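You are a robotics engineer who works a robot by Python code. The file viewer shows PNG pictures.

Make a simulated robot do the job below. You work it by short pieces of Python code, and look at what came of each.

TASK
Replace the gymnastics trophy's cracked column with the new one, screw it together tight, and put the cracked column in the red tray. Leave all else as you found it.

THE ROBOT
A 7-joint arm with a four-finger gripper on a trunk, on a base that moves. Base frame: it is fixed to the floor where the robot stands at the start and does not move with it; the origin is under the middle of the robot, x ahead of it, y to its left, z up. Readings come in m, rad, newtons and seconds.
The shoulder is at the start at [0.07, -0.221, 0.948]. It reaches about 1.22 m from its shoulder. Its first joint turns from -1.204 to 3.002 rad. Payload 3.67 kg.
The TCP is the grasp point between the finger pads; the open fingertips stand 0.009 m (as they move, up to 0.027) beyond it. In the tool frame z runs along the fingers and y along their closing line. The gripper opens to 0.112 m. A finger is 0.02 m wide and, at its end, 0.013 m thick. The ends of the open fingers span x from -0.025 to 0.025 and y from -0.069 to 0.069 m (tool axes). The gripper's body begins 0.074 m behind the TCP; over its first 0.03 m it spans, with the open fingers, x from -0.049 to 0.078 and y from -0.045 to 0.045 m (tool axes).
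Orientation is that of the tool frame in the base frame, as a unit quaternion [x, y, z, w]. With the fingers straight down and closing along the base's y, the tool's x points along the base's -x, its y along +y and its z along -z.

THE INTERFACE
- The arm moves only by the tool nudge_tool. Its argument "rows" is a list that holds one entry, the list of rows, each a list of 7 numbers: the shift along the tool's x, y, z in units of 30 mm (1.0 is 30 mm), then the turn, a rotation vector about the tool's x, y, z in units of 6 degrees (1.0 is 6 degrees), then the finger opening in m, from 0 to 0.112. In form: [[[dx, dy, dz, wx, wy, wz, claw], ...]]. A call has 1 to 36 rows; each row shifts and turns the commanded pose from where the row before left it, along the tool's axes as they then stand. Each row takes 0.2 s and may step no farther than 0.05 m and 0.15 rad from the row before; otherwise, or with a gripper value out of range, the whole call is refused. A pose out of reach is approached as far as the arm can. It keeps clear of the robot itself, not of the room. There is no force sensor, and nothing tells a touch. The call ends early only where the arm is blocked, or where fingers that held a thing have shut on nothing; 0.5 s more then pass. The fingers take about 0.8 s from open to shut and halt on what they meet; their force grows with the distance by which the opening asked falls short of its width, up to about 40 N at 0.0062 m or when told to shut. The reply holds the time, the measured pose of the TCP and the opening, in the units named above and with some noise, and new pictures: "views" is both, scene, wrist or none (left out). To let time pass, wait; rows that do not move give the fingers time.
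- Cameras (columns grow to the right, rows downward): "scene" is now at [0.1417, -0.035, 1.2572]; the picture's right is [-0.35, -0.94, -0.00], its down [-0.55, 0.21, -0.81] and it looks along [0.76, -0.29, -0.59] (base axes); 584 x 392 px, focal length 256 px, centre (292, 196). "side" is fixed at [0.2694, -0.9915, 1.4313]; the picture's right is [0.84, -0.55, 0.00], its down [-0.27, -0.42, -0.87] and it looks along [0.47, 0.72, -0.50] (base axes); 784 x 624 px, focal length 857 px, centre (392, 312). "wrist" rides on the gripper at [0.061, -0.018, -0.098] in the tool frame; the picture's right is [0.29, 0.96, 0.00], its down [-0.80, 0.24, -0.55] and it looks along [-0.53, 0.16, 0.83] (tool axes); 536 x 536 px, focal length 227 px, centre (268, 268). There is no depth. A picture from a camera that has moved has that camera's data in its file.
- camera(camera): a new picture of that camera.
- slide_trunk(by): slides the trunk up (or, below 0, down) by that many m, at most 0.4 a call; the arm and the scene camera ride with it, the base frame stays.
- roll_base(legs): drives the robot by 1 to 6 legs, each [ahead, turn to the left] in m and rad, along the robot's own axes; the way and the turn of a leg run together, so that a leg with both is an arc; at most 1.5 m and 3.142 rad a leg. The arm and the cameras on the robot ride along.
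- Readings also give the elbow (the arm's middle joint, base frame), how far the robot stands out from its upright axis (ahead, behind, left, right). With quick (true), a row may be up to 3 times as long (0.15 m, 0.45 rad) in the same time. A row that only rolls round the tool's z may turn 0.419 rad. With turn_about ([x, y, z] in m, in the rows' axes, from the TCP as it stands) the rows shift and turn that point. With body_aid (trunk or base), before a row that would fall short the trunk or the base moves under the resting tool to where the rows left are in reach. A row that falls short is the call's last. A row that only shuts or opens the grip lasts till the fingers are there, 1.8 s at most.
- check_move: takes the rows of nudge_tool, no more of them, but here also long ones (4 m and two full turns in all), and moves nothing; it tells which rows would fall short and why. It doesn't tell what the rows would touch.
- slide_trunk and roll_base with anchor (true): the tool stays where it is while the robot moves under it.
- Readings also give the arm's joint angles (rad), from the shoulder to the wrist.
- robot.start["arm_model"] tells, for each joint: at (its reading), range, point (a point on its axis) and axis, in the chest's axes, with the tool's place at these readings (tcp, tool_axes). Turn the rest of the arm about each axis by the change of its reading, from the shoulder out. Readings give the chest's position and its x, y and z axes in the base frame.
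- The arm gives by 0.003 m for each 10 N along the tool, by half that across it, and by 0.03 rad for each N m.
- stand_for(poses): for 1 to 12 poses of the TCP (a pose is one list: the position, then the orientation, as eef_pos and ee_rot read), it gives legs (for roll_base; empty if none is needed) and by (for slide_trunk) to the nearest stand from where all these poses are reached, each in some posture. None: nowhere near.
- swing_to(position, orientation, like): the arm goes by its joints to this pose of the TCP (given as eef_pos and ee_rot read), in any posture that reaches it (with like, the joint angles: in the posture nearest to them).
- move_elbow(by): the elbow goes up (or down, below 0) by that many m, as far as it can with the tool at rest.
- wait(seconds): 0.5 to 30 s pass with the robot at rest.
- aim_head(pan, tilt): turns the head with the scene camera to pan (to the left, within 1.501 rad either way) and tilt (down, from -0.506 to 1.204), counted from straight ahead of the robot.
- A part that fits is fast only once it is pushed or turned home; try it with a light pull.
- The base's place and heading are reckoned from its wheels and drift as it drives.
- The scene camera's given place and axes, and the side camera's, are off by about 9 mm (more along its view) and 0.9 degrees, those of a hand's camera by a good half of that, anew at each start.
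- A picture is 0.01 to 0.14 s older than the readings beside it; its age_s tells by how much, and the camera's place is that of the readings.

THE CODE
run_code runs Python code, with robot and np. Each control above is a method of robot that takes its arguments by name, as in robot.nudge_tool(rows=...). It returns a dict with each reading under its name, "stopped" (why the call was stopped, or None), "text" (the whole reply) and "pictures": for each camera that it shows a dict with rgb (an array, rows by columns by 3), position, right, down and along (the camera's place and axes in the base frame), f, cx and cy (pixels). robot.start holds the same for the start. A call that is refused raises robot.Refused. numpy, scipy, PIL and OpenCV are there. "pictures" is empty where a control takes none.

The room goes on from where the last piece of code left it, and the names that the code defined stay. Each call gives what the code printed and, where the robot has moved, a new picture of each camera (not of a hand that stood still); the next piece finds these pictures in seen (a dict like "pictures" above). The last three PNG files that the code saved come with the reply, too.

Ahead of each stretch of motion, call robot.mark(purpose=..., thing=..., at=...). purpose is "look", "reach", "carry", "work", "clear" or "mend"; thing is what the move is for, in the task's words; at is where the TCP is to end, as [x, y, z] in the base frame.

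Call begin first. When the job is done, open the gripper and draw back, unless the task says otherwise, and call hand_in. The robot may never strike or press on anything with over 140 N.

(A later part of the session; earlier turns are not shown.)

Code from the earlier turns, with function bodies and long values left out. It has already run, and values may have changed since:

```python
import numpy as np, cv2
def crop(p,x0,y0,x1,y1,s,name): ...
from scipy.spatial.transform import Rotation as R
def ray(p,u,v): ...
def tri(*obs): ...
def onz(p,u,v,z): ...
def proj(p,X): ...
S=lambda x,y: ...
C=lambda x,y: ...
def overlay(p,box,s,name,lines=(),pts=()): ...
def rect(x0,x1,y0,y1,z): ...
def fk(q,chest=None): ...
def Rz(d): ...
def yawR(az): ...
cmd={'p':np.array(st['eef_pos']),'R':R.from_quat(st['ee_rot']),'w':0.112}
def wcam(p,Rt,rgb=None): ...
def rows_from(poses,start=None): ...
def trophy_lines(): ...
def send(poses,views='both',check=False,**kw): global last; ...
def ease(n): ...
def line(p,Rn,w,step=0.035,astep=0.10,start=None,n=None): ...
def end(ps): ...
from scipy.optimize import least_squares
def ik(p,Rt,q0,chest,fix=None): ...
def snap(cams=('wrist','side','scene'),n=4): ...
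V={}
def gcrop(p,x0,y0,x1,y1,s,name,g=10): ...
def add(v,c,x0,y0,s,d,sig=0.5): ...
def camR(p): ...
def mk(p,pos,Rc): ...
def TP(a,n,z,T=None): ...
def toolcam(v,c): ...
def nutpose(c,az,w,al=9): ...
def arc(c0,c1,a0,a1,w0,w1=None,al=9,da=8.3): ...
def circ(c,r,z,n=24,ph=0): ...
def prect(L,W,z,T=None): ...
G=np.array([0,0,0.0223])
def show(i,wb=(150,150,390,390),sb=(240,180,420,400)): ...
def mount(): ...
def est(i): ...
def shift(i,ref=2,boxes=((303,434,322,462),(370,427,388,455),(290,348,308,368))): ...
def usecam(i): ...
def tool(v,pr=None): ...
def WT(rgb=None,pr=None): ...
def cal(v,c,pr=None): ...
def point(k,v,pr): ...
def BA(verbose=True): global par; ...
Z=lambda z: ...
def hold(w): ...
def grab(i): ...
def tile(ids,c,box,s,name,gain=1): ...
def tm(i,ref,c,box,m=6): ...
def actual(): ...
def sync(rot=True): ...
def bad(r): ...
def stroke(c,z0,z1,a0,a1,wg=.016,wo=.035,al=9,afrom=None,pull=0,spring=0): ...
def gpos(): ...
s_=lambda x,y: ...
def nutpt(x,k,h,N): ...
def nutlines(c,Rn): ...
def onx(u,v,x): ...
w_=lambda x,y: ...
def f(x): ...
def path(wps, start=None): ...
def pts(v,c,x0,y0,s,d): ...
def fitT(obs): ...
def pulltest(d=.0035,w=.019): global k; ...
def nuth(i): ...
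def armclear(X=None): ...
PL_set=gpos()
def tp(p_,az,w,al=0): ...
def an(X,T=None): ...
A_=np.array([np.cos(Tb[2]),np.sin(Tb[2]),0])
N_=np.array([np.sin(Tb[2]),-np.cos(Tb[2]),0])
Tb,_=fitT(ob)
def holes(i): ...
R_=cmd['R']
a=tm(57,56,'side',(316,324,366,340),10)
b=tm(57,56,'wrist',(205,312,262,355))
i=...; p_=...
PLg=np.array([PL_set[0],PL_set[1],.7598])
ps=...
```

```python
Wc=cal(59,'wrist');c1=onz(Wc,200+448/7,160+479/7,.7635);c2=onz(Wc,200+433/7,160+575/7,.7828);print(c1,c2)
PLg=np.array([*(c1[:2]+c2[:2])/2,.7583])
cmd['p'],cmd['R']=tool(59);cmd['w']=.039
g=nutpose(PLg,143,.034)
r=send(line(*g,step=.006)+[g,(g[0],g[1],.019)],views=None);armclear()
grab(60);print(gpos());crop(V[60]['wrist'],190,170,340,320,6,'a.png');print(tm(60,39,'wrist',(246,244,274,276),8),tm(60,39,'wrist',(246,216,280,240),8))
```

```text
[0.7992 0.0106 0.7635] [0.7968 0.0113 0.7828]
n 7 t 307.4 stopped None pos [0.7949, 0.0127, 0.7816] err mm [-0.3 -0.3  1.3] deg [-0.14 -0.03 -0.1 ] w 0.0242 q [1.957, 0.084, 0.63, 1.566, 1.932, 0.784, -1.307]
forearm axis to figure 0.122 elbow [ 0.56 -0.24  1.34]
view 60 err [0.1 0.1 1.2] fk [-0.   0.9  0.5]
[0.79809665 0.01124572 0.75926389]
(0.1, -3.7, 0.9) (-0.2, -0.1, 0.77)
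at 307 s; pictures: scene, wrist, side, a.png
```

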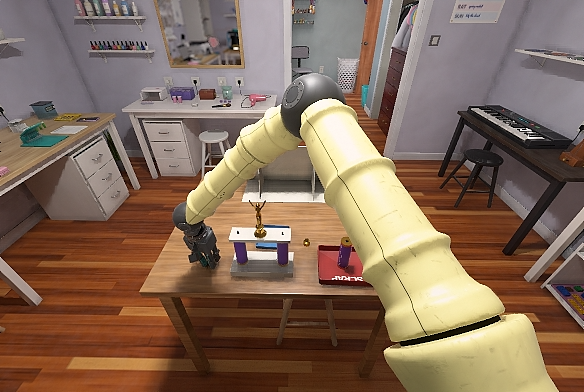

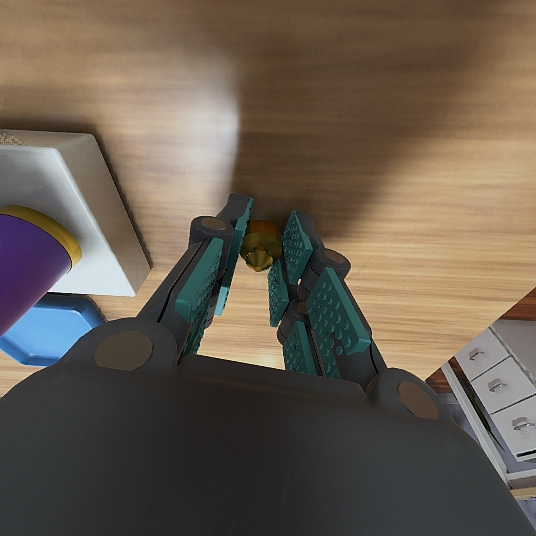

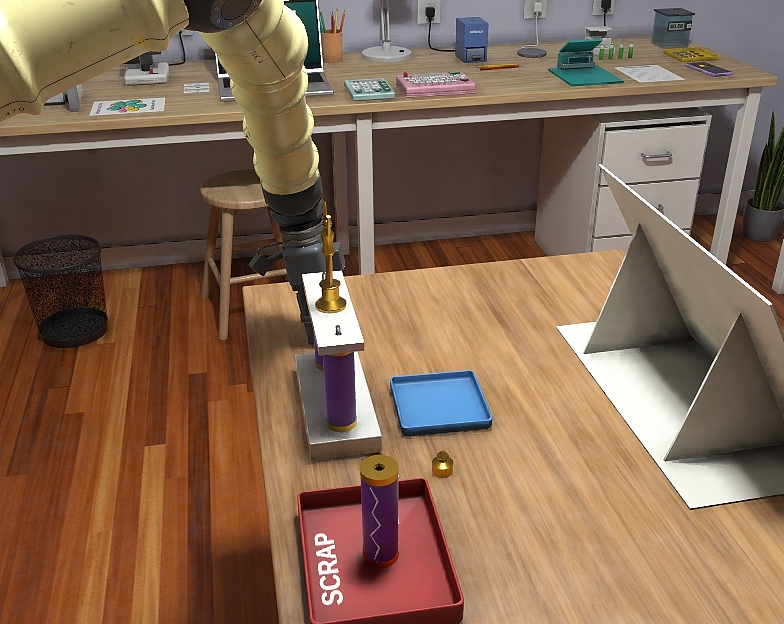

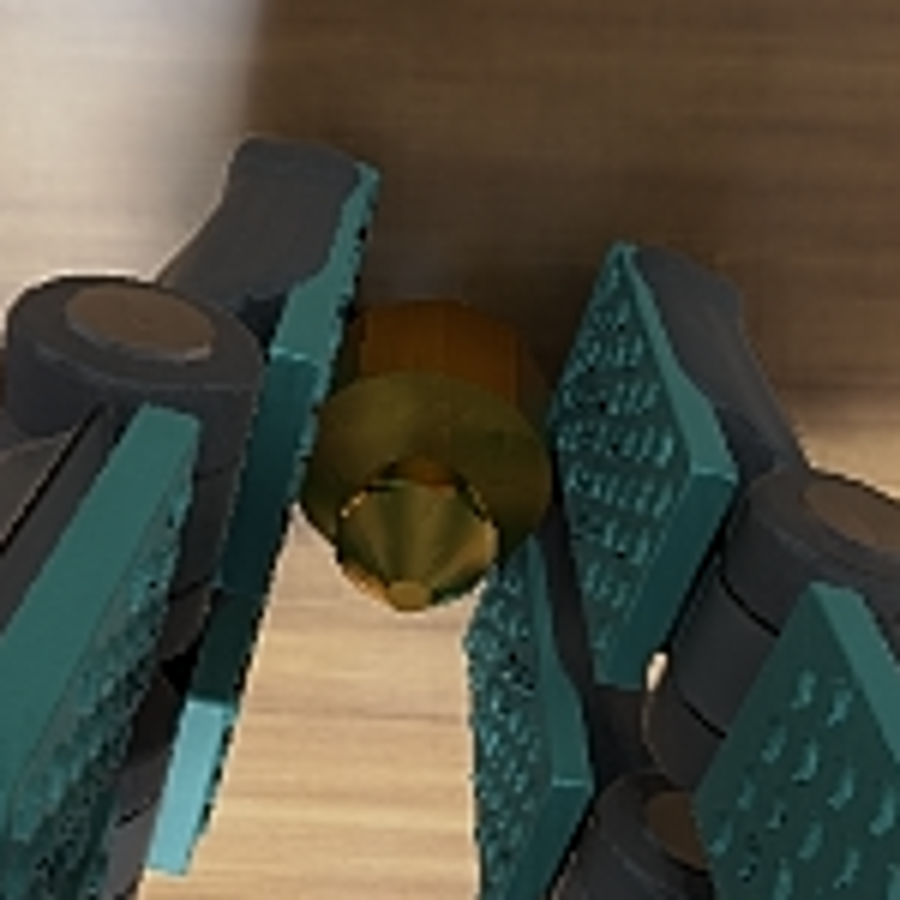

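```python
RL=TP(.07,0,0,Tb);print(RL)
robot.mark(purpose='carry',thing='left nut onto its rod',at=nutpose(RL+Z(.922),143,0)[0].tolist())
sync();cmd['w']=.019;g0=gpos()
ps=path([(*nutpose(g0+Z(.015),143,.019),2),(*nutpose(g0-A_*.01+Z(.165),143,.019),5),(*nutpose(RL+A_*.025+Z(.945),143,.019),4),(*nutpose(RL+Z(.9315),143,.019),3)])
r=send(ps+[ps[-1]],views=None)
grab(61);shift(61,53);crop(V[61]['wrist'],0,90,330,290,4,'a.png');print(gpos(),tm(61,60,'wrist',(246,244,274,276),8))
```

```text
[ 0.74539673 -0.09148599  0.        ]
max step 0.04 rot 0.001
n 15 t 310.6 stopped None pos [0.7422, -0.0913, 0.9513] err mm [-0.4 -1.9 -2.2] deg [ 0.52  0.12 -0.02] w 0.0242 q [2.257, 0.333, 0.649, 1.845, 1.984, 0.895, -1.4]
view 61 err [ 0.7 -1.6 -1.7] fk [ 1.1 -0.1 -1.4]
base shift px [(0.0, 0.0, 0.99), (0.0, 0.0, 1.0), (0.125, 0.0, 1.0)]
[ 0.74619934 -0.09238799  0.92987375] (0.0, 0.0, 0.97)
at 311 s; pictures: scene, wrist, side, a.png
```

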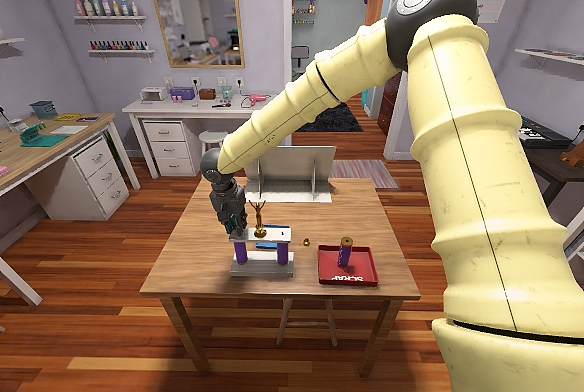

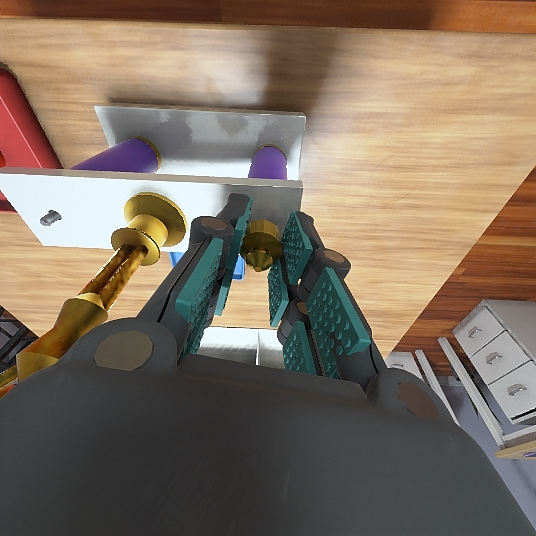

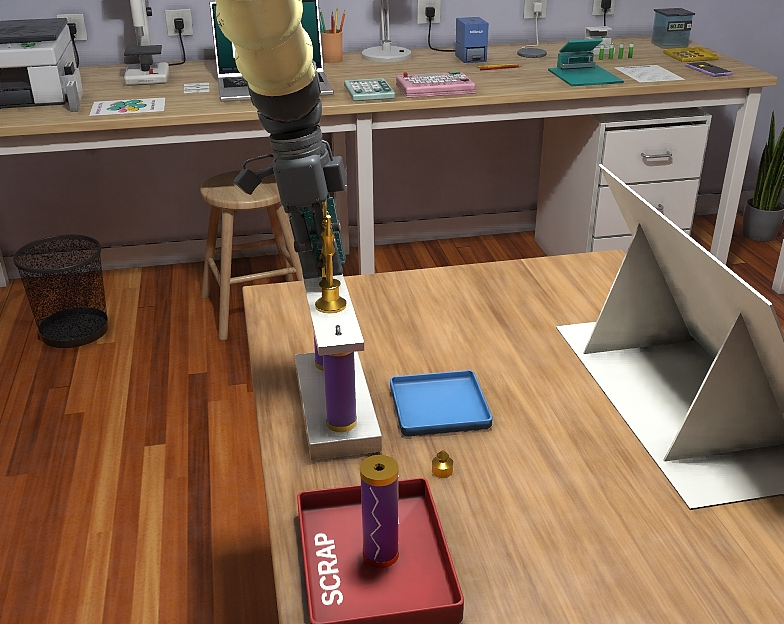

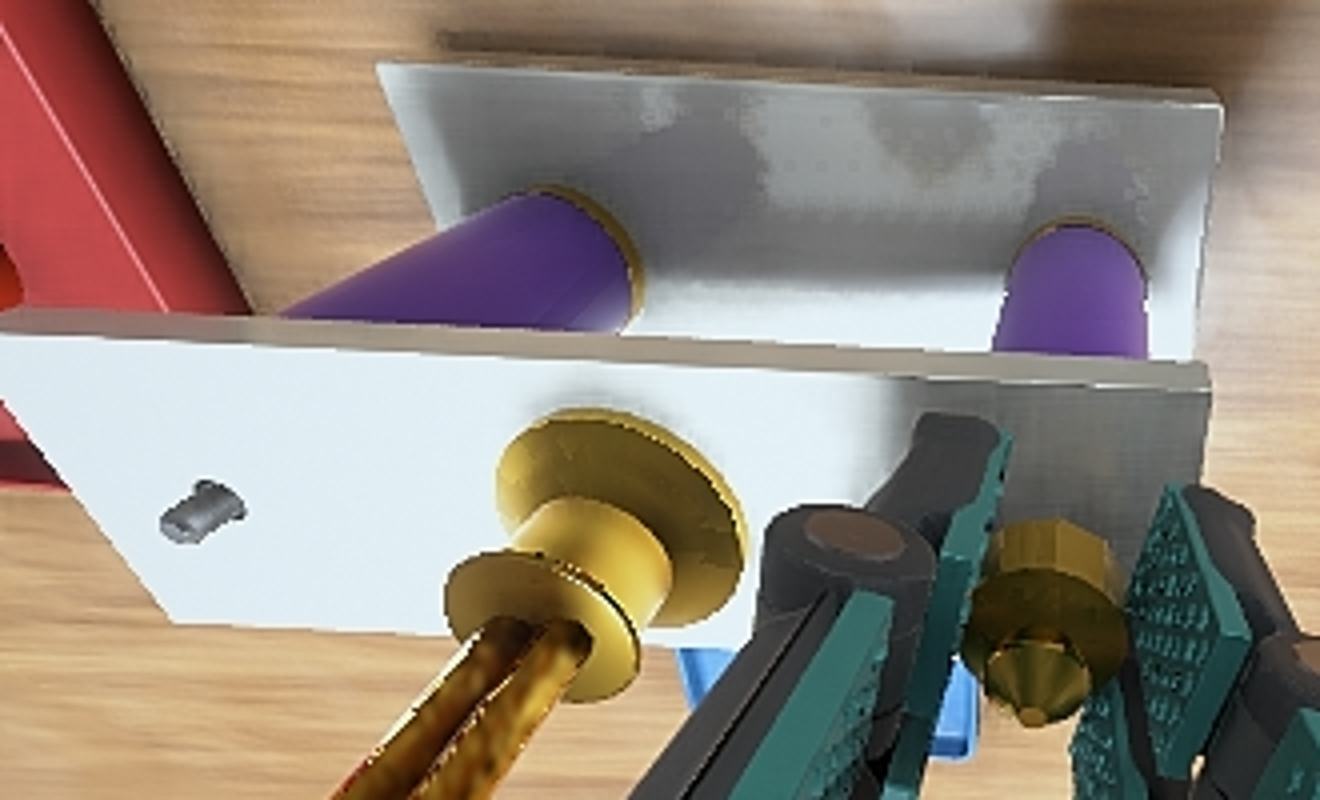

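```python
crop(V[36]['wrist'],0,90,330,290,4,'a.png')
tile([36,61],'side',(296,245,356,315),9,'b.png',1.6)
shift(61,36);print(tm(61,36,'side',(236,160,322,215),12),tm(61,36,'side',(296,250,322,290),12),V[61]['p']-V[36]['p'])
```

```text
base shift px [(0.0, 0.0, 1.0), (-0.25, -1.375, 0.94), (0.0, 0.0, 1.0)]
(0.7, -8.2, 0.72) (0.5, -7.7, 0.83) [ 0.00167614 -0.00102533  0.01098905]
at 311 s; pictures: a.png, b.png
```

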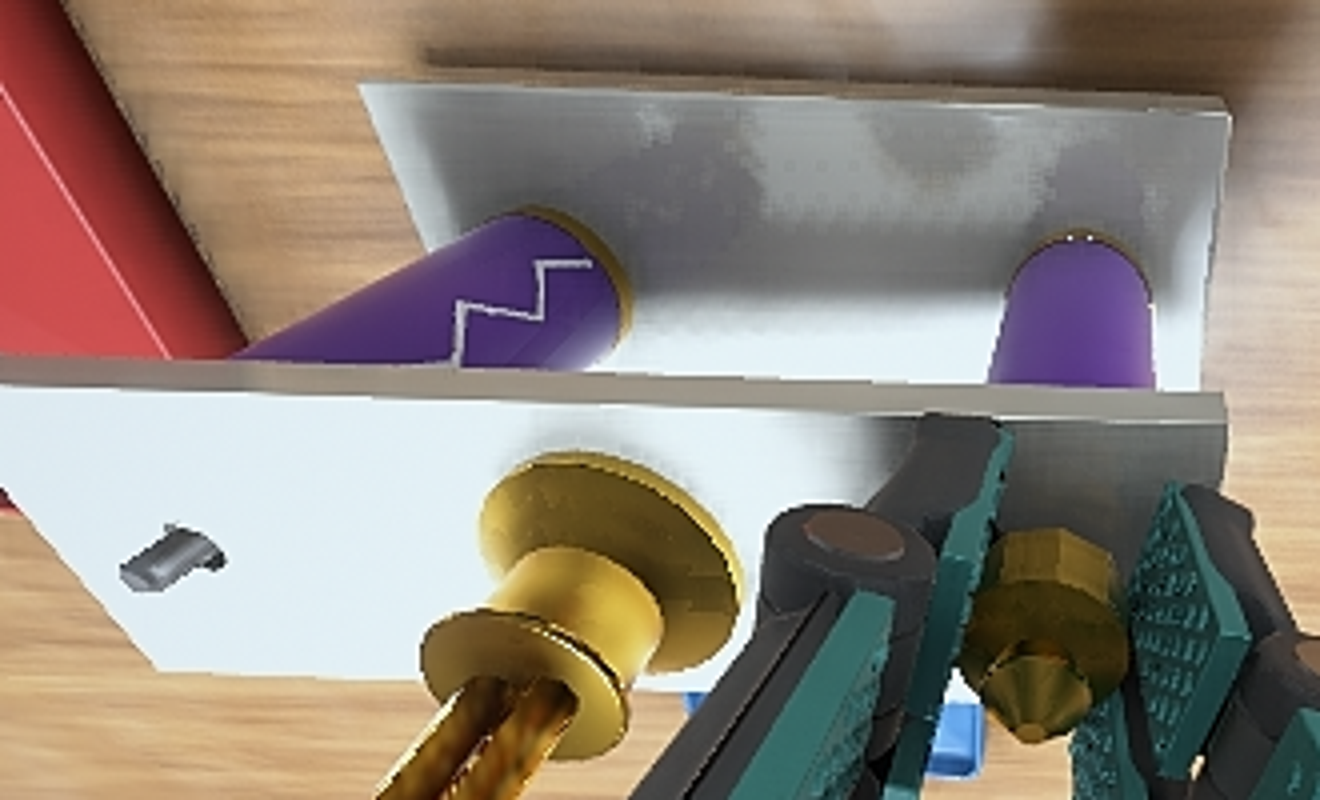

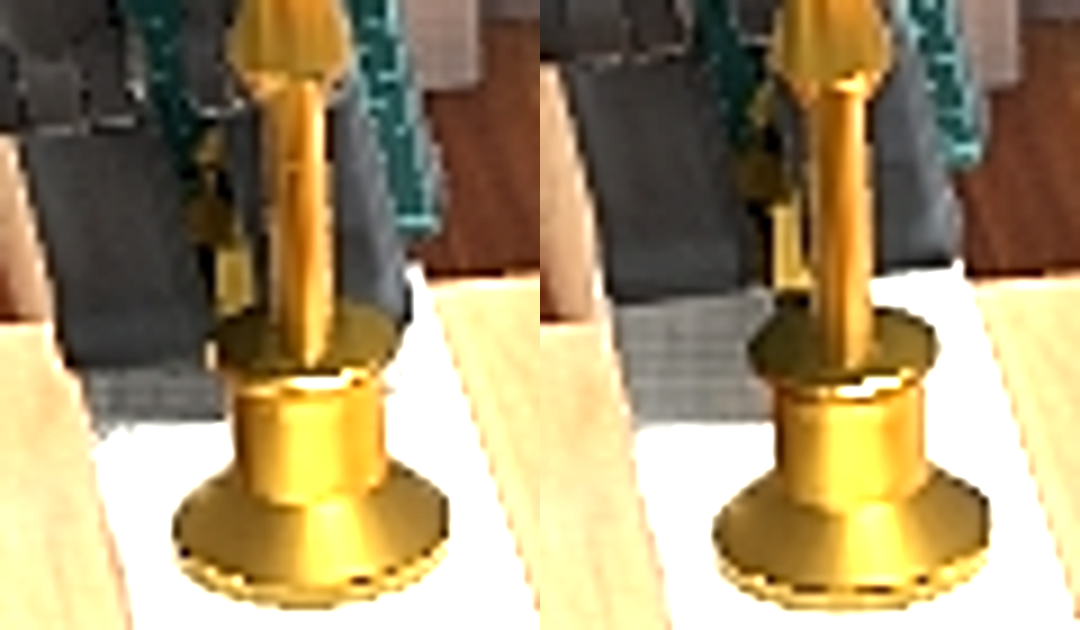

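```python
ob=pts(61,'wrist',0,90,4,{('bt',-1,-1):(375,63),('bt',1,-1):(1225,107),('rod',-1):(177,529),('pt',-1,1):(170,622),('pt',1,-1):(1212,390)})
ob+=pts(36,'wrist',0,90,4,{('bt',-1,-1):(357,84),('bt',1,-1):(1231,116),('rod',-1):(138,577)})
ob+=pts(40,'wrist',140,80,4,{('bt',1,-1):(363,296),('bt',1,1):(654,391),('bt',-1,-1):(257,836),('rod',1):(454,707)})
ob+=pts(40,'side',280,190,4,{('bt',1,-1):(59,659),('bt',-1,-1):(118,1015),('bt',-1,1):(405,984),('rod',-1):(232,545),('rod',1):(178,333)})
ob+=pts(59,'side',290,190,4,{('pt',1,-1):(47,338),('pt',1,1):(207,324),('pt',-1,-1):(112,628),('pt',-1,1):(295,610)})
T2,_=fitT(ob)
def nutfit(v,x0,y0,s,bot,top,tip,left,right):
    Wt=WT();w_=lambda x,y:np.array([x0+x/s,y0+y/s])
    def f(x):
        Rn=R.from_rotvec([x[3],x[4],0])*R.from_euler('x',180,degrees=True);c=x[:3]
        qb=proj(Wt,c+Rn.apply(circ([0,0],.0128,.0005,120)));qt=proj(Wt,c+Rn.apply(circ([0,0],.013,.013,120)))
        return [qb[:,1].min()-w_(0,bot)[1],qt[:,1].min()-w_(0,top)[1],qt[:,0].min()-w_(left,0)[0],qt[:,0].max()-w_(right,0)[0],*(proj(Wt,c+Rn.apply([0,0,.0325]))-w_(*tip)),(c+Rn.apply([0,0,.009]))[0]/.001,(c+Rn.apply([0,0,.009]))[1]/.001]
    x=least_squares(f,[0,0,.03,0,.15]).x;Rn=R.from_rotvec([x[3],x[4],0])*R.from_euler('x',180,degrees=True);t,Rt=tool(v)
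    print(v,'tool',x[:3].round(4),np.degrees(x[3:]).round(1),'world bottom',(t+Rt.apply(x[:3])).round(4),'an',an(t+Rt.apply(x[:3]),T2),'axis',(Rt*Rn).apply([0,0,1]).round(3),'G',an(t+Rt.apply(G),T2),(t+Rt.apply(G)).round(4))
    return x
nutfit(36,0,90,4,528,580,(1031,733),957,1128);nutfit(61,0,90,4,519,568,(1032,717),960,1128)
```

```text
rms 0.71 base [ 0.7184 -0.1563] 67.66 plate [ 0.7177 -0.1575] 67.88 rod 0.9189
rods [ 0.6918 -0.2211  0.    ] [ 0.745  -0.0916  0.    ]
36 [ 0.7  0.7 -0.5  1.1  0.9  0. ]
40 [ 0.   0.5 -0.5 -0.  -1.  -1.7]
61 [-0.1  0.9 -0.8  1.3  1.2 -0.1]
36 tool [0.0002 0.0005 0.0294] [-0.8  8.5] world bottom [ 0.746  -0.0915  0.9113] an [0.0704 0.0009] axis [-0.013 -0.006  1.   ] G [ 0.0702 -0.0001] [ 0.745  -0.0914  0.9183]
61 tool [0.0003 0.0007 0.0325] [-1.3  7.7] world bottom [ 0.7474 -0.0922  0.9188] an [0.0704 0.0025] axis [-0.029 -0.013  0.999] G [0.07   0.0011] [ 0.746 -0.092  0.929]
at 311 s; pictures: none, as the robot has not moved
```

```python
cmd['p'],cmd['R']=tool(61);cmd['w']=.019
NL=np.array([0.7448,-0.0915,0.9172]);c=NL*[1,1,0]
r=send([nutpose(c+Z(z),143,.019) for z in(.929,.9285,.927,.925,.923,.9215,.9205,.9205)],views=None)
grab(62);shift(62,61);print(gpos(),'nut',tm(62,61,'wrist',(246,244,274,276),8),'fingers vs 36',tm(62,36,'side',(296,250,322,290),12));crop(V[62]['wrist'],0,90,330,290,4,'a.png');tile([36,62],'side',(296,245,356,315),9,'b.png',1.6)
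```

```text
n 8 t 312.2 stopped None pos [0.7423, -0.0896, 0.9456] err mm [ 0.3 -0.2  3.1] deg [-0.22 -0.24  0.02] w 0.0242 q [2.251, 0.323, 0.642, 1.848, 1.97, 0.888, -1.382]
view 62 err [-0.   0.3  3. ] fk [-0.5  0.1  2.3]
base shift px [(0.0, 0.0, 1.0), (0.0, 0.0, 1.0), (0.125, 0.0, 1.0)]
[ 0.74468647 -0.09135204  0.92325755] nut (0.0, -0.1, 0.99) fingers vs 36 (0.3, -0.2, 0.91)
at 312 s; pictures: scene, wrist, side, a.png, b.png
```

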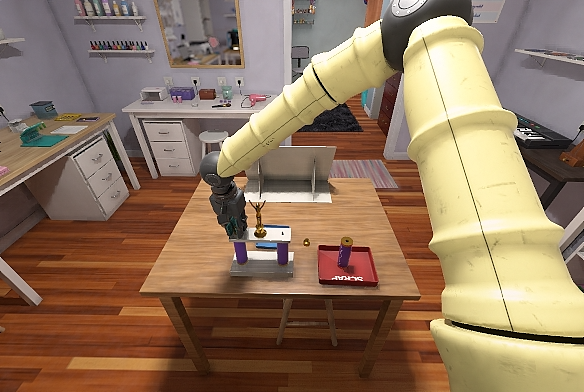

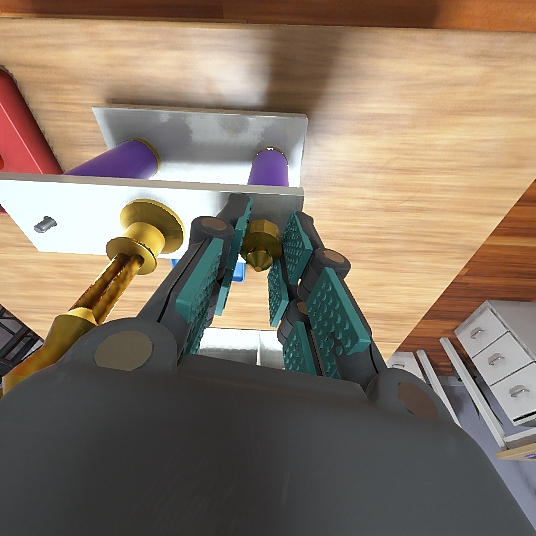

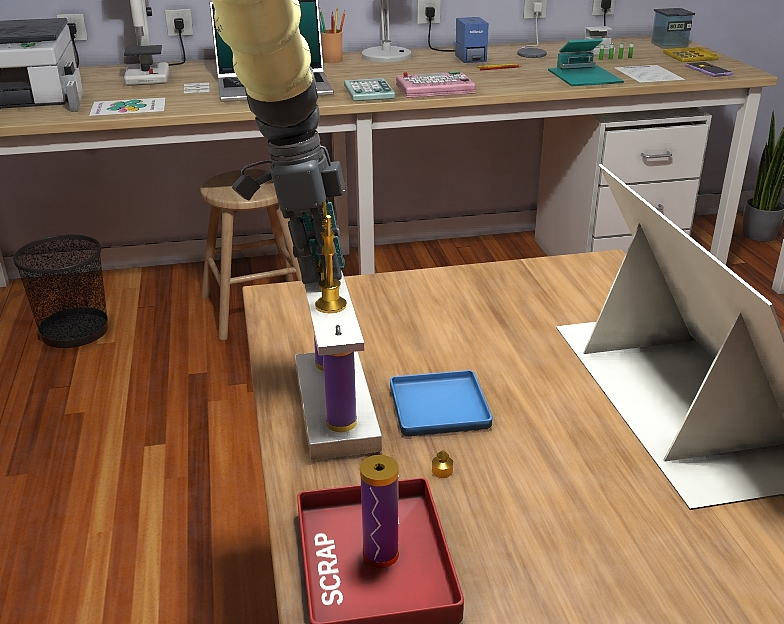

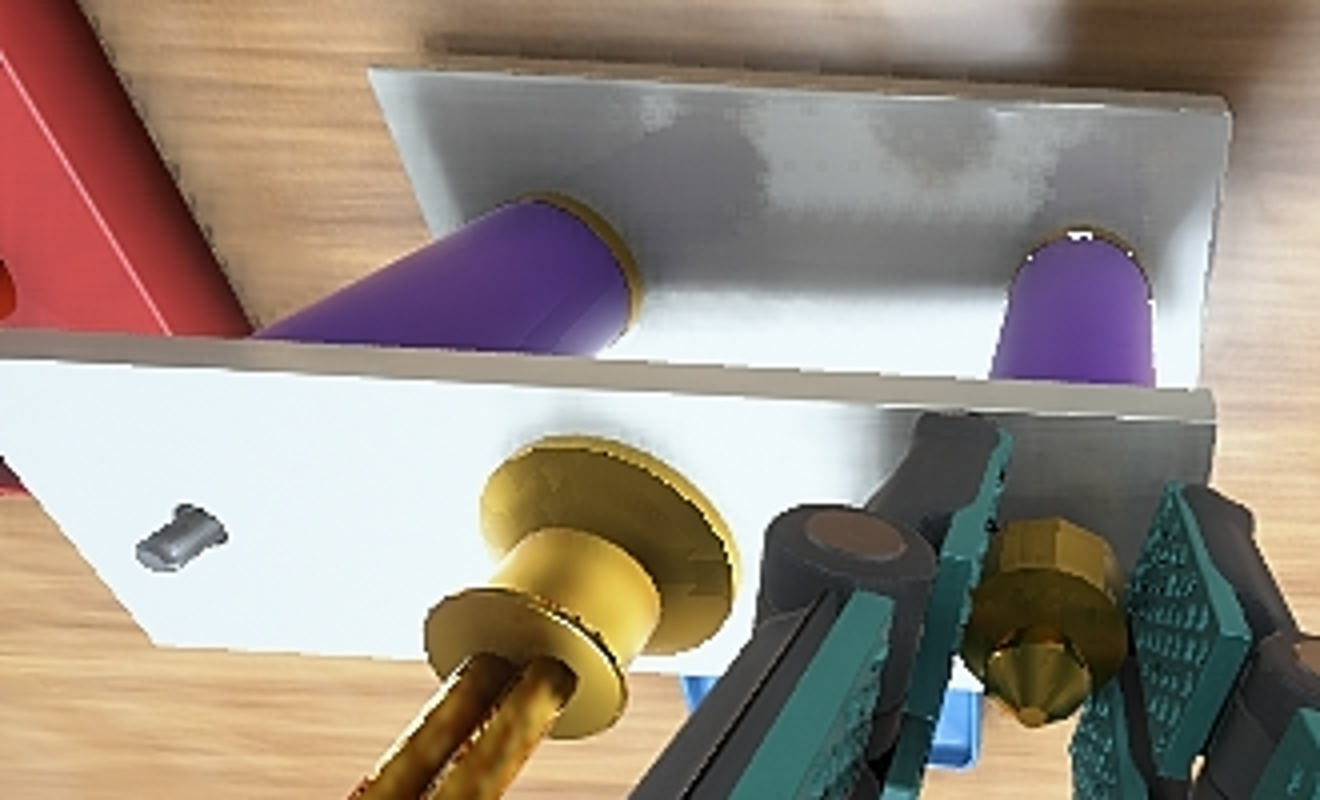

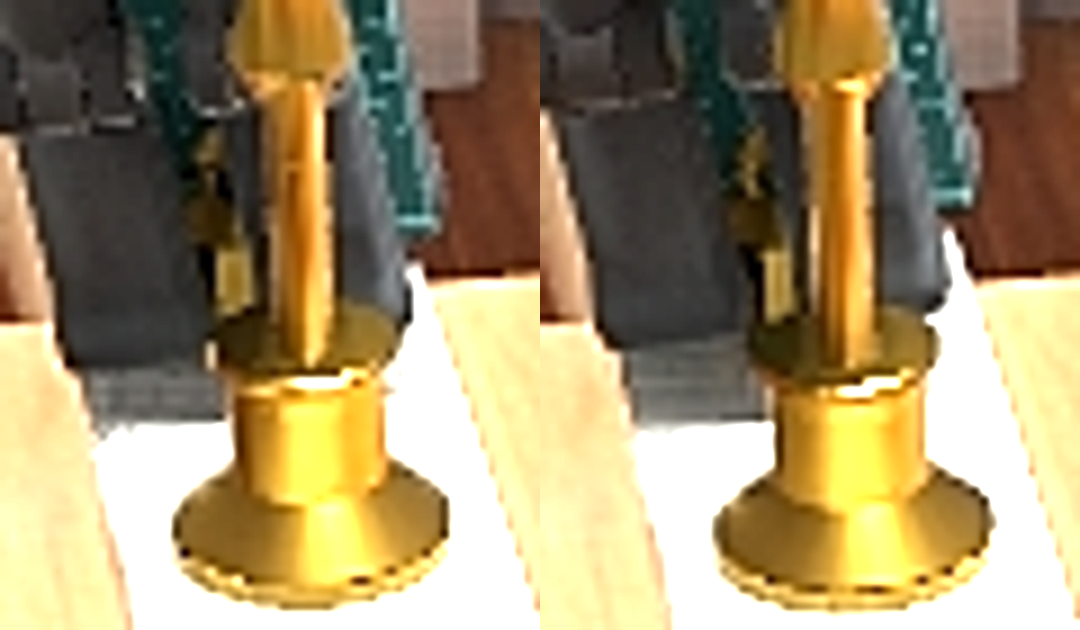

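```python
robot.mark(purpose='work',thing='screw on the left nut',at=nutpose(NL,-7,0)[0].tolist())
r=send(arc(c+Z(.9205),c+Z(.9198),143,-7,.019),views=None)
grab(63);shift(63,61);g0=gpos();print(g0,'nut',tm(63,61,'wrist',(246,244,274,276),8))
sync();r=send([(cmd['p']+Z(.0055*j),cmd['R'],.019) for j in(.5,1,1,1)],views=None)
grab(64);print('pull',gpos()-g0,'nut',tm(64,63,'wrist',(246,244,274,276),8),'body',tm(64,63,'side',(295,160,385,200),8))
crop(V[64]['wrist'],210,85,460,365,4,'a.png')
```

```text
n 20 t 316.5 stopped None pos [0.7485, -0.0915, 0.9449] err mm [0.2 0.4 3.1] deg [-0.21 -0.02 -0.  ] w 0.0242 q [2.238, 0.262, 0.539, 1.677, 2.492, 0.969, 0.789]
view 63 err [ 0.3 -0.8  2.8] fk [-0.2 -0.1  3.6]
base shift px [(0.0, 0.125, 0.99), (0.0, 0.0, 1.0), (0.125, -0.125, 1.0)]
[ 0.74493434 -0.09213496  0.92286067] nut (0.1, -0.3, 0.57)
n 4 t 317.4 stopped None pos [0.7487, -0.0916, 0.945] err mm [ 0.3  0.9 -5.4] deg [-0.08 -0.02 -0.16] w 0.0242 q [2.239, 0.264, 0.539, 1.679, 2.491, 0.967, 0.789]
view 64 err [ 0.4 -0.4 -5.7] fk [-0.6 -0.1 -6.1]
pull [ 0.00004329 -0.00027492 -0.00032561] nut (0.0, 0.0, 0.98) body (0.1, 0.0, 0.99)
at 317 s; pictures: scene, wrist, side, a.png
```

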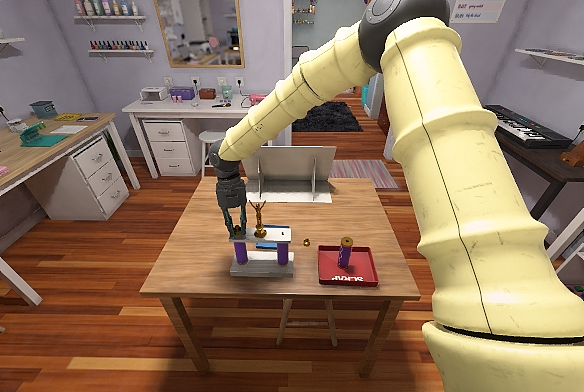

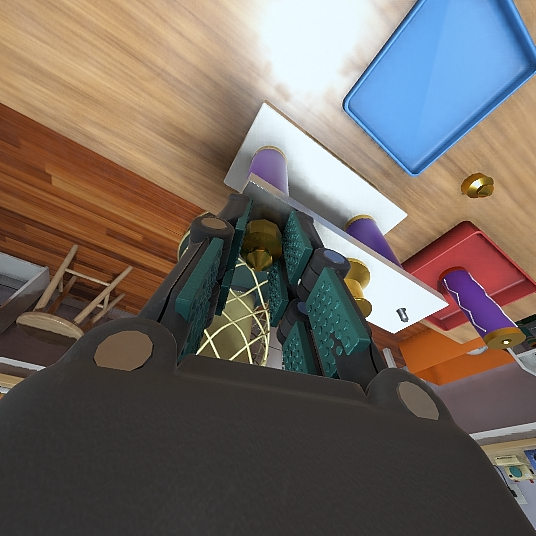

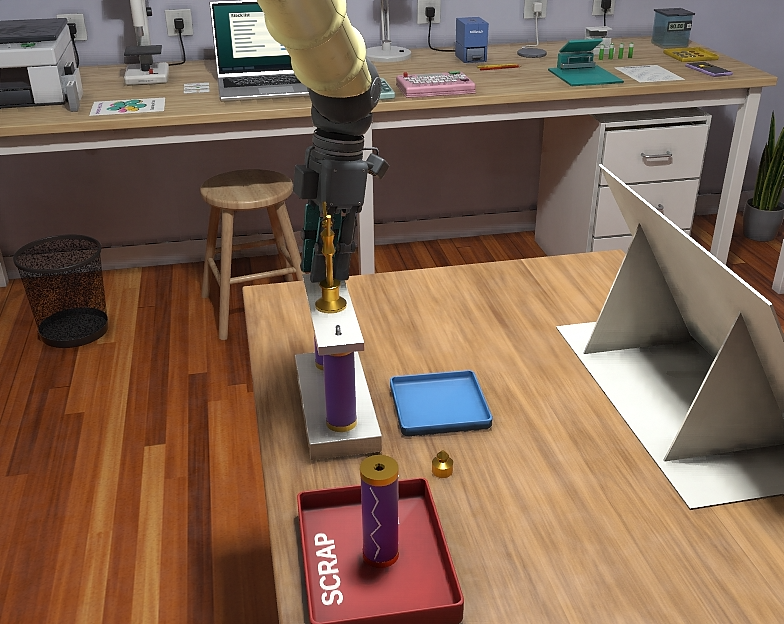

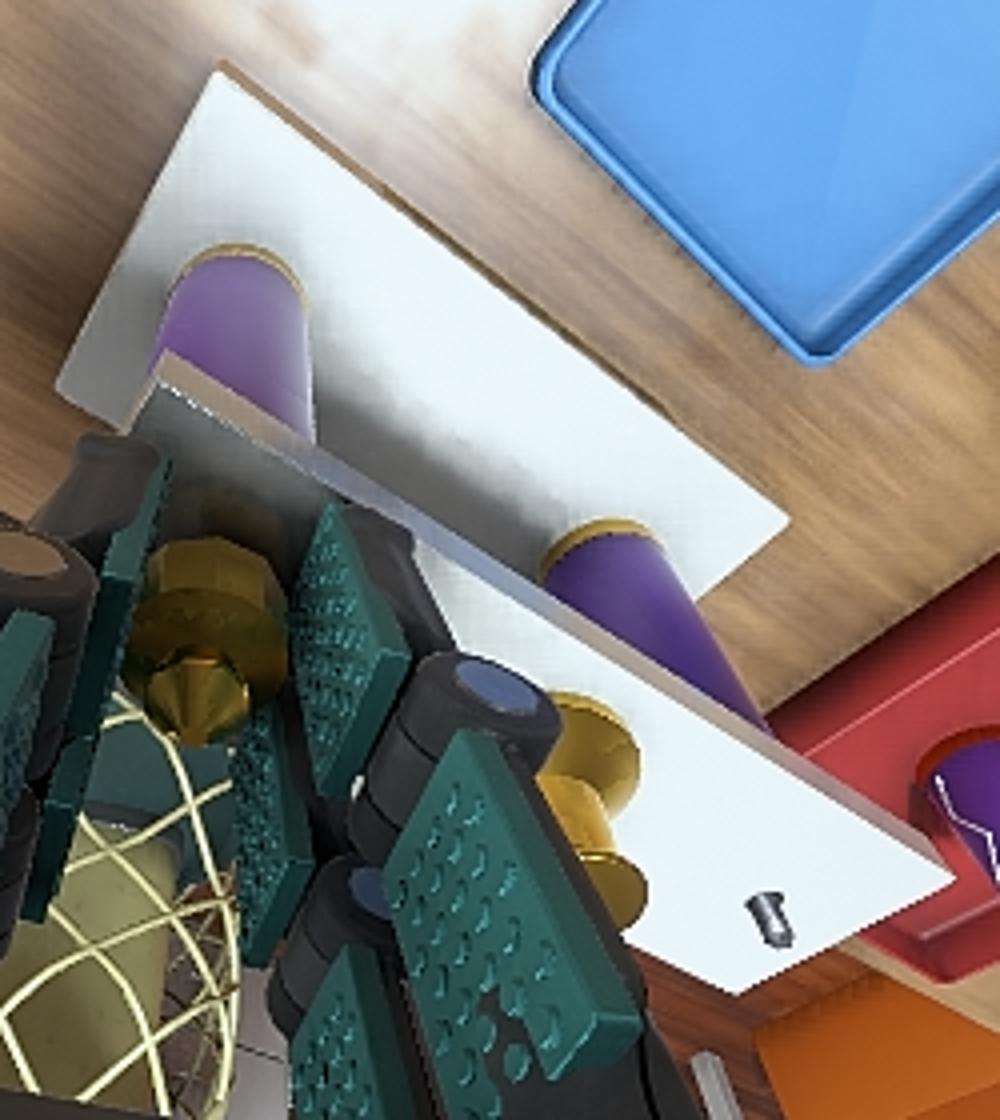

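```python
BX=((303,434,322,462),(290,348,308,368),(366,420,388,445))
k=65
for s in range(2):
    e=stroke(NL,.0025,.002,143,-7,wg=.019,spring=.002 if s==0 else -.0005)
    grab(k);shift(k,61,BX);print('G',gpos().round(4),'nut',tm(k,63,'wrist',(246,244,274,272),8),'rod',tm(k,63,'wrist',(390,298,416,328),12))
    k+=1
    if e is None: break
crop(V[k-1]['wrist'],210,85,460,365,4,'a.png')
```

```text
n 21 t 322.2 stopped None pos [0.742, -0.0892, 0.9434] err mm [-0.   0.2  1.7] deg [-0.06 -0.17 -0.08] w 0.035 q [2.131, 0.447, 0.824, 1.848, 1.812, 1.052, -1.314]
n 22 t 327.2 stopped None pos [0.749, -0.091, 0.941] err mm [ 0.7  0.9 -0.2] deg [ 0.   -0.04 -0.25] w 0.025 q [2.225, 0.276, 0.557, 1.676, 2.47, 0.974, 0.808]
   end err [ 1.5 -0.2  0. ]
view 65 err [ 2.1 -0.2 -0.1] fk [ 0.3 -0.3  0.2]
base shift px [(-0.125, 0.125, 0.98), (0.5, -0.25, 1.0), (-0.125, -0.125, 1.0)]
G [ 0.7463 -0.0917  0.9192] nut (-0.9, 4.1, 0.64) rod (1.3, 3.5, 0.94)
n 21 t 332.0 stopped None pos [0.7402, -0.0889, 0.9418] err mm [-1.8  0.5  0.1] deg [ 0.2   0.22 -0.2 ] w 0.0354 q [2.129, 0.445, 0.824, 1.848, 1.817, 1.051, -1.316]
n 22 t 337.0 stopped None pos [0.7494, -0.0927, 0.9411] err mm [ 1.1 -0.8 -0.1] deg [ 0.01 -0.26 -0.02] w 0.0243 q [2.224, 0.281, 0.565, 1.679, 2.452, 0.977, 0.815]
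   end err [ 1.1 -0.9  0.3]
view 66 err [ 1.5 -1.1 -0.1] fk [ 0.4 -0.6  1. ]
base shift px [(0.0, 0.0, 0.99), (0.5, -0.125, 1.0), (0.0, 0.0, 1.0)]
G [ 0.7461 -0.0925  0.9195] nut (0.1, 3.0, 0.69) rod (0.7, 3.7, 0.96)
at 337 s; pictures: scene, wrist, side, a.png
```

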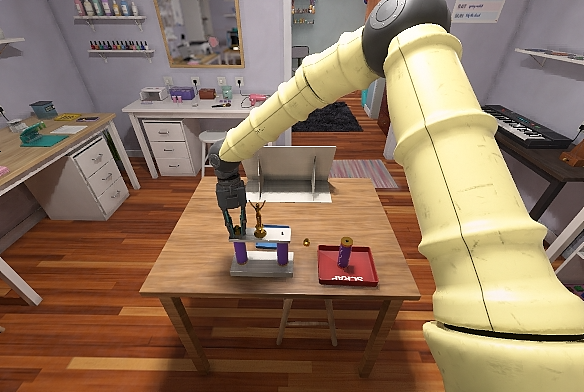

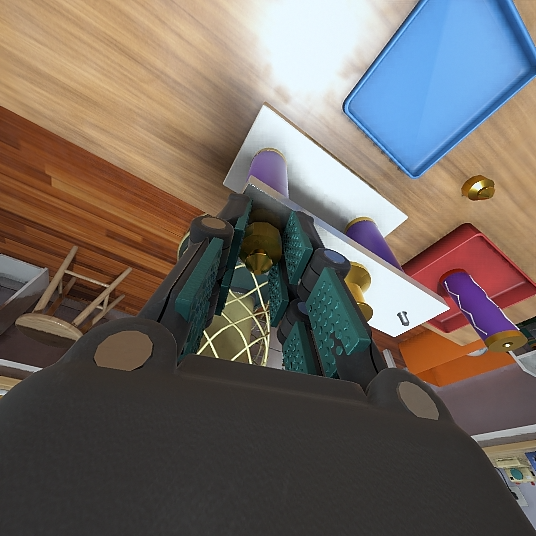

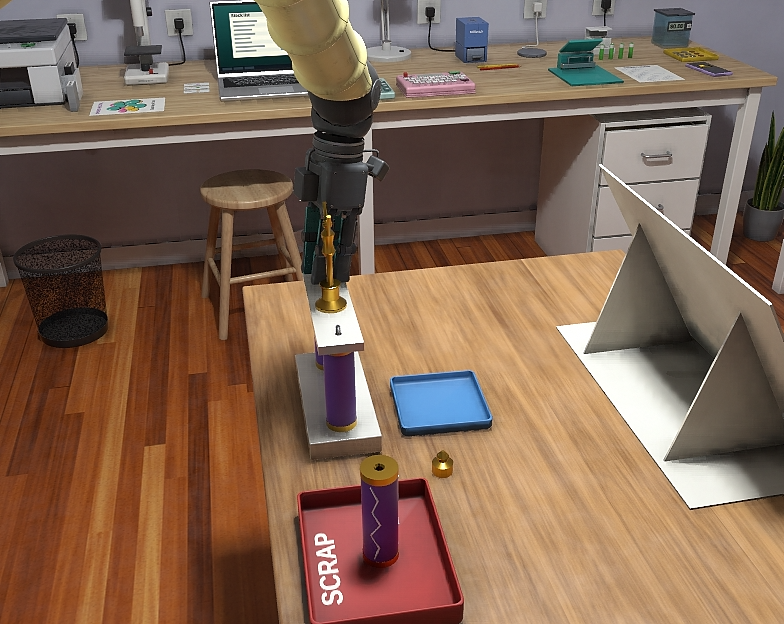

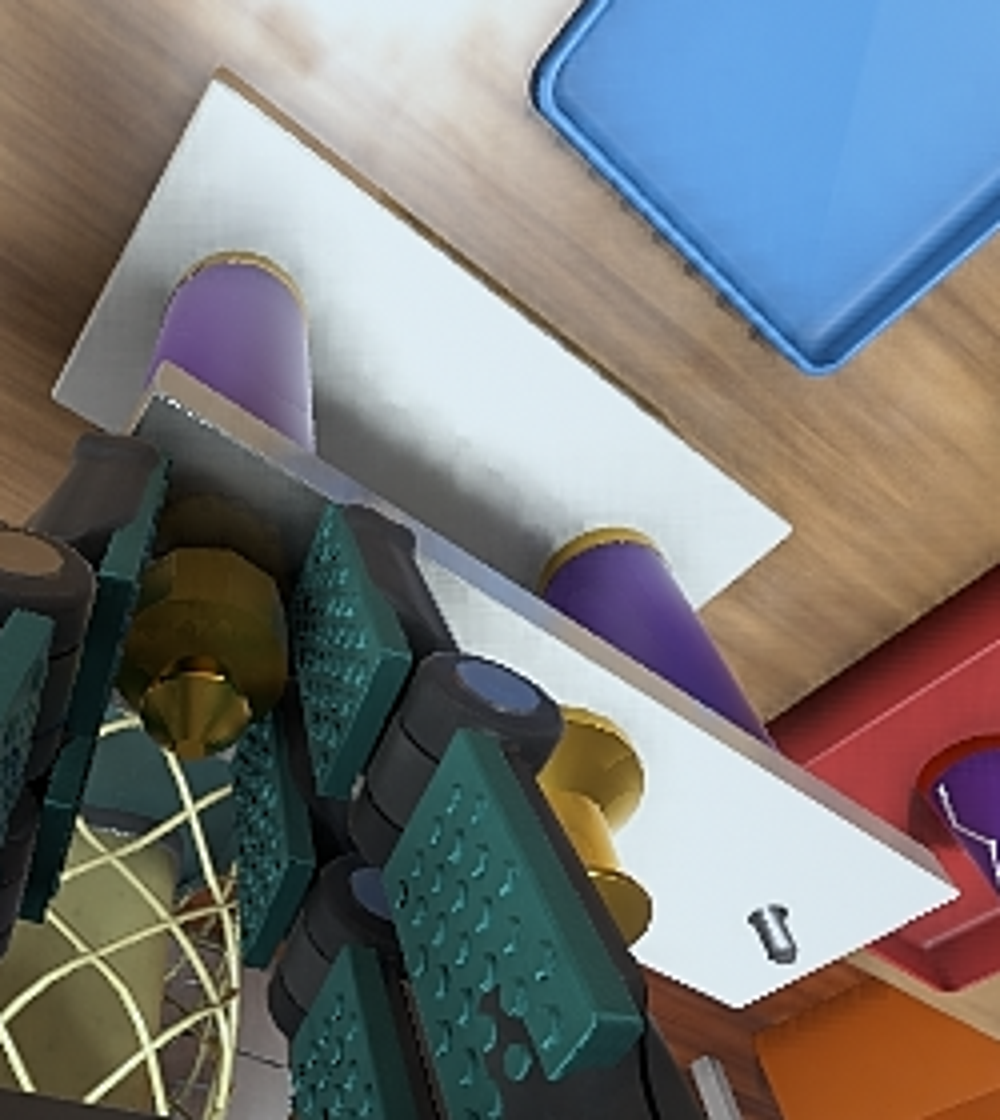

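```python
def shift(i,ref=2,boxes=BX):
    out=[]
    for x0,y0,x1,y1 in boxes:
        f=lambda v:cv2.resize(cv2.GaussianBlur((V[v]['side']['rgb'][...,2].astype(np.float32)/(V[v]['side']['rgb'].astype(np.float32).sum(2)+20))[y0-8:y1+8,x0-8:x1+8],(0,0),.7),None,fx=8,fy=8,interpolation=cv2.INTER_CUBIC)
        m=cv2.matchTemplate(f(i),f(ref)[64:-64,64:-64],cv2.TM_CCOEFF_NORMED);_,sc,_,l=cv2.minMaxLoc(m);out.append(((l[0]-64)/8,(l[1]-64)/8,round(sc,2)))
    print('base shift px',out);return max(abs(o[0]) for o in out)
NL=np.array([0.7453,-0.0917,0.9172])
for s in range(6):
    z0=max(.0018-.0003*s,.0007)
    e=stroke(NL,z0,z0-.0006,143,-7,wg=.019,spring=-.0003)
    grab(k);m=shift(k,k-1);print('G',gpos().round(4),'nut',tm(k,63,'wrist',(246,244,274,272),8),'rod',tm(k,63,'wrist',(390,298,416,328),12))
    k+=1
    if e is None or m>1.5: break
crop(V[k-1]['wrist'],210,85,460,365,4,'a.png');print(k)
```

```text
n 21 t 341.8 stopped None pos [0.7418, -0.0867, 0.9415] err mm [-0.7  2.9  0.5] deg [-0.19  0.24  0.14] w 0.0349 q [2.115, 0.45, 0.84, 1.845, 1.805, 1.068, -1.314]
n 22 t 347.1 stopped None pos [0.7485, -0.0921, 0.9419] err mm [-0.3  0.   1.5] deg [ 0.12 -0.39  0.09] w 0.0235 q [2.217, 0.295, 0.581, 1.682, 2.431, 0.983, 0.831]
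   end err [ 0.2 -0.1  1.4]
view 67 err [ 0.7 -0.3  1.4] fk [-0.8  0.1  1.5]
base shift px [(0.0, 0.0, 1.0), (0.0, 0.0, 1.0), (0.0, 0.0, 1.0)]
G [ 0.7457 -0.0918  0.9198] nut (-0.2, 1.3, 0.82) rod (1.8, 3.7, 0.95)
n 21 t 352.0 stopped None pos [0.7423, -0.0892, 0.9403] err mm [-0.2  0.4 -0.4] deg [ 0.02  0.4  -0.21] w 0.0344 q [2.11, 0.456, 0.845, 1.841, 1.805, 1.072, -1.314]
n 22 t 357.6 stopped None pos [0.7483, -0.0918, 0.9406] err mm [-0.5  0.3  0.5] deg [ 0.14  0.07 -0.03] w 0.0239 q [2.21, 0.3, 0.586, 1.676, 2.433, 0.991, 0.827]
   end err [ 0.5 -0.7  0.8]
view 68 err [ 0.8 -0.2  0.7] fk [-0.2 -1.8  1.1]
base shift px [(0.0, 0.0, 1.0), (0.0, 0.0, 1.0), (0.0, 0.0, 1.0)]
G [ 0.7457 -0.0924  0.9189] nut (0.0, 1.7, 0.64) rod (1.5, 3.8, 0.95)
n 21 t 362.6 stopped None pos [0.7421, -0.0902, 0.9436] err mm [-0.4 -0.6  3.2] deg [-0.15 -0.02  0.16] w 0.035 q [2.108, 0.459, 0.852, 1.845, 1.792, 1.08, -1.311]
n 22 t 367.4 stopped None pos [0.7483, -0.0926, 0.9407] err mm [-0.5 -0.5  0.9] deg [ 0.13 -0.39  0.2 ] w 0.024 q [2.201, 0.311, 0.604, 1.679, 2.403, 0.997, 0.846]
   end err [-0.2  0.   0.9]
view 69 err [-0.3 -0.3  1.3] fk [ 0.1  0.8 -0. ]
base shift px [(0.0, 0.0, 1.0), (0.0, 0.0, 1.0), (0.0, 0.0, 1.0)]
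G [ 0.7453 -0.0916  0.9187] nut (-0.2, 2.2, 0.86) rod (0.8, 5.1, 0.93)
n 21 t 372.2 stopped None pos [0.7425, -0.0875, 0.9394] err mm [-0.   2.1 -0.7] deg [-0.23  0.36 -0.34] w 0.0351 q [2.091, 0.464, 0.871, 1.838, 1.787, 1.096, -1.306]
n 22 t 377.2 stopped None pos [0.7474, -0.0918, 0.9407] err mm [-1.4  0.3  1.2] deg [ 0.09 -0.85  0.09] w 0.0239 q [2.197, 0.321, 0.616, 1.684, 2.381, 0.997, 0.866]
   end err [-0.1  0.1  1. ]
view 70 err [ 0.1 -0.3  1.1] fk [-0.5  1.1  0.8]
base shift px [(-0.875, -0.25, 0.99), (0.125, -0.125, 1.0), (-0.625, 0.0, 1.0)]
G [ 0.7455 -0.0915  0.9184] nut (-0.8, 1.6, 0.77) rod (1.9, 5.9, 0.94)
n 21 t 382.1 stopped None pos [0.7432, -0.0884, 0.9394] err mm [ 0.7  1.2 -0.5] deg [0.08 0.63 0.03] w 0.0352 q [2.082, 0.475, 0.883, 1.838, 1.782, 1.107, -1.312]
n 22 t 387.0 stopped None pos [0.7491, -0.0924, 0.94] err mm [ 0.3 -0.3  0.7] deg [ 0.12 -0.39  0.09] w 0.024 q [2.187, 0.333, 0.635, 1.681, 2.365, 1.014, 0.876]
   end err [0.5 0.4 1. ]
view 71 err [ 1.  -0.6  0.6] fk [-0.4  2.4  1.7]
base shift px [(0.25, 0.0, 1.0), (-0.125, 0.0, 1.0), (0.125, 0.0, 1.0)]
G [ 0.746  -0.0913  0.9182] nut (-0.4, 1.0, 0.83) rod (1.7, 5.2, 0.93)
n 21 t 391.9 stopped None pos [0.7419, -0.0894, 0.9399] err mm [-0.6  0.2 -0. ] deg [0.18 0.23 0.06] w 0.035 q [2.079, 0.483, 0.892, 1.845, 1.768, 1.11, -1.306]
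n 22 t 396.9 stopped None pos [0.7472, -0.0912, 0.9404] err mm [-1.6  0.9  1.1] deg [ 0.   -0.49  0.09] w 0.024 q [2.178, 0.344, 0.651, 1.682, 2.346, 1.025, 0.887]
   end err [-0.8  0.7  1.5]
view 72 err [-0.6 -0.3  1.6] fk [-1.   2.6  1.3]
base shift px [(0.125, 0.0, 1.0), (-0.125, 0.0, 1.0), (0.125, -0.125, 1.0)]
G [ 0.7448 -0.091   0.9188] nut (-0.6, 0.9, 0.74) rod (1.6, 4.8, 0.91)
73
at 397 s; pictures: scene, wrist, side, a.png
```

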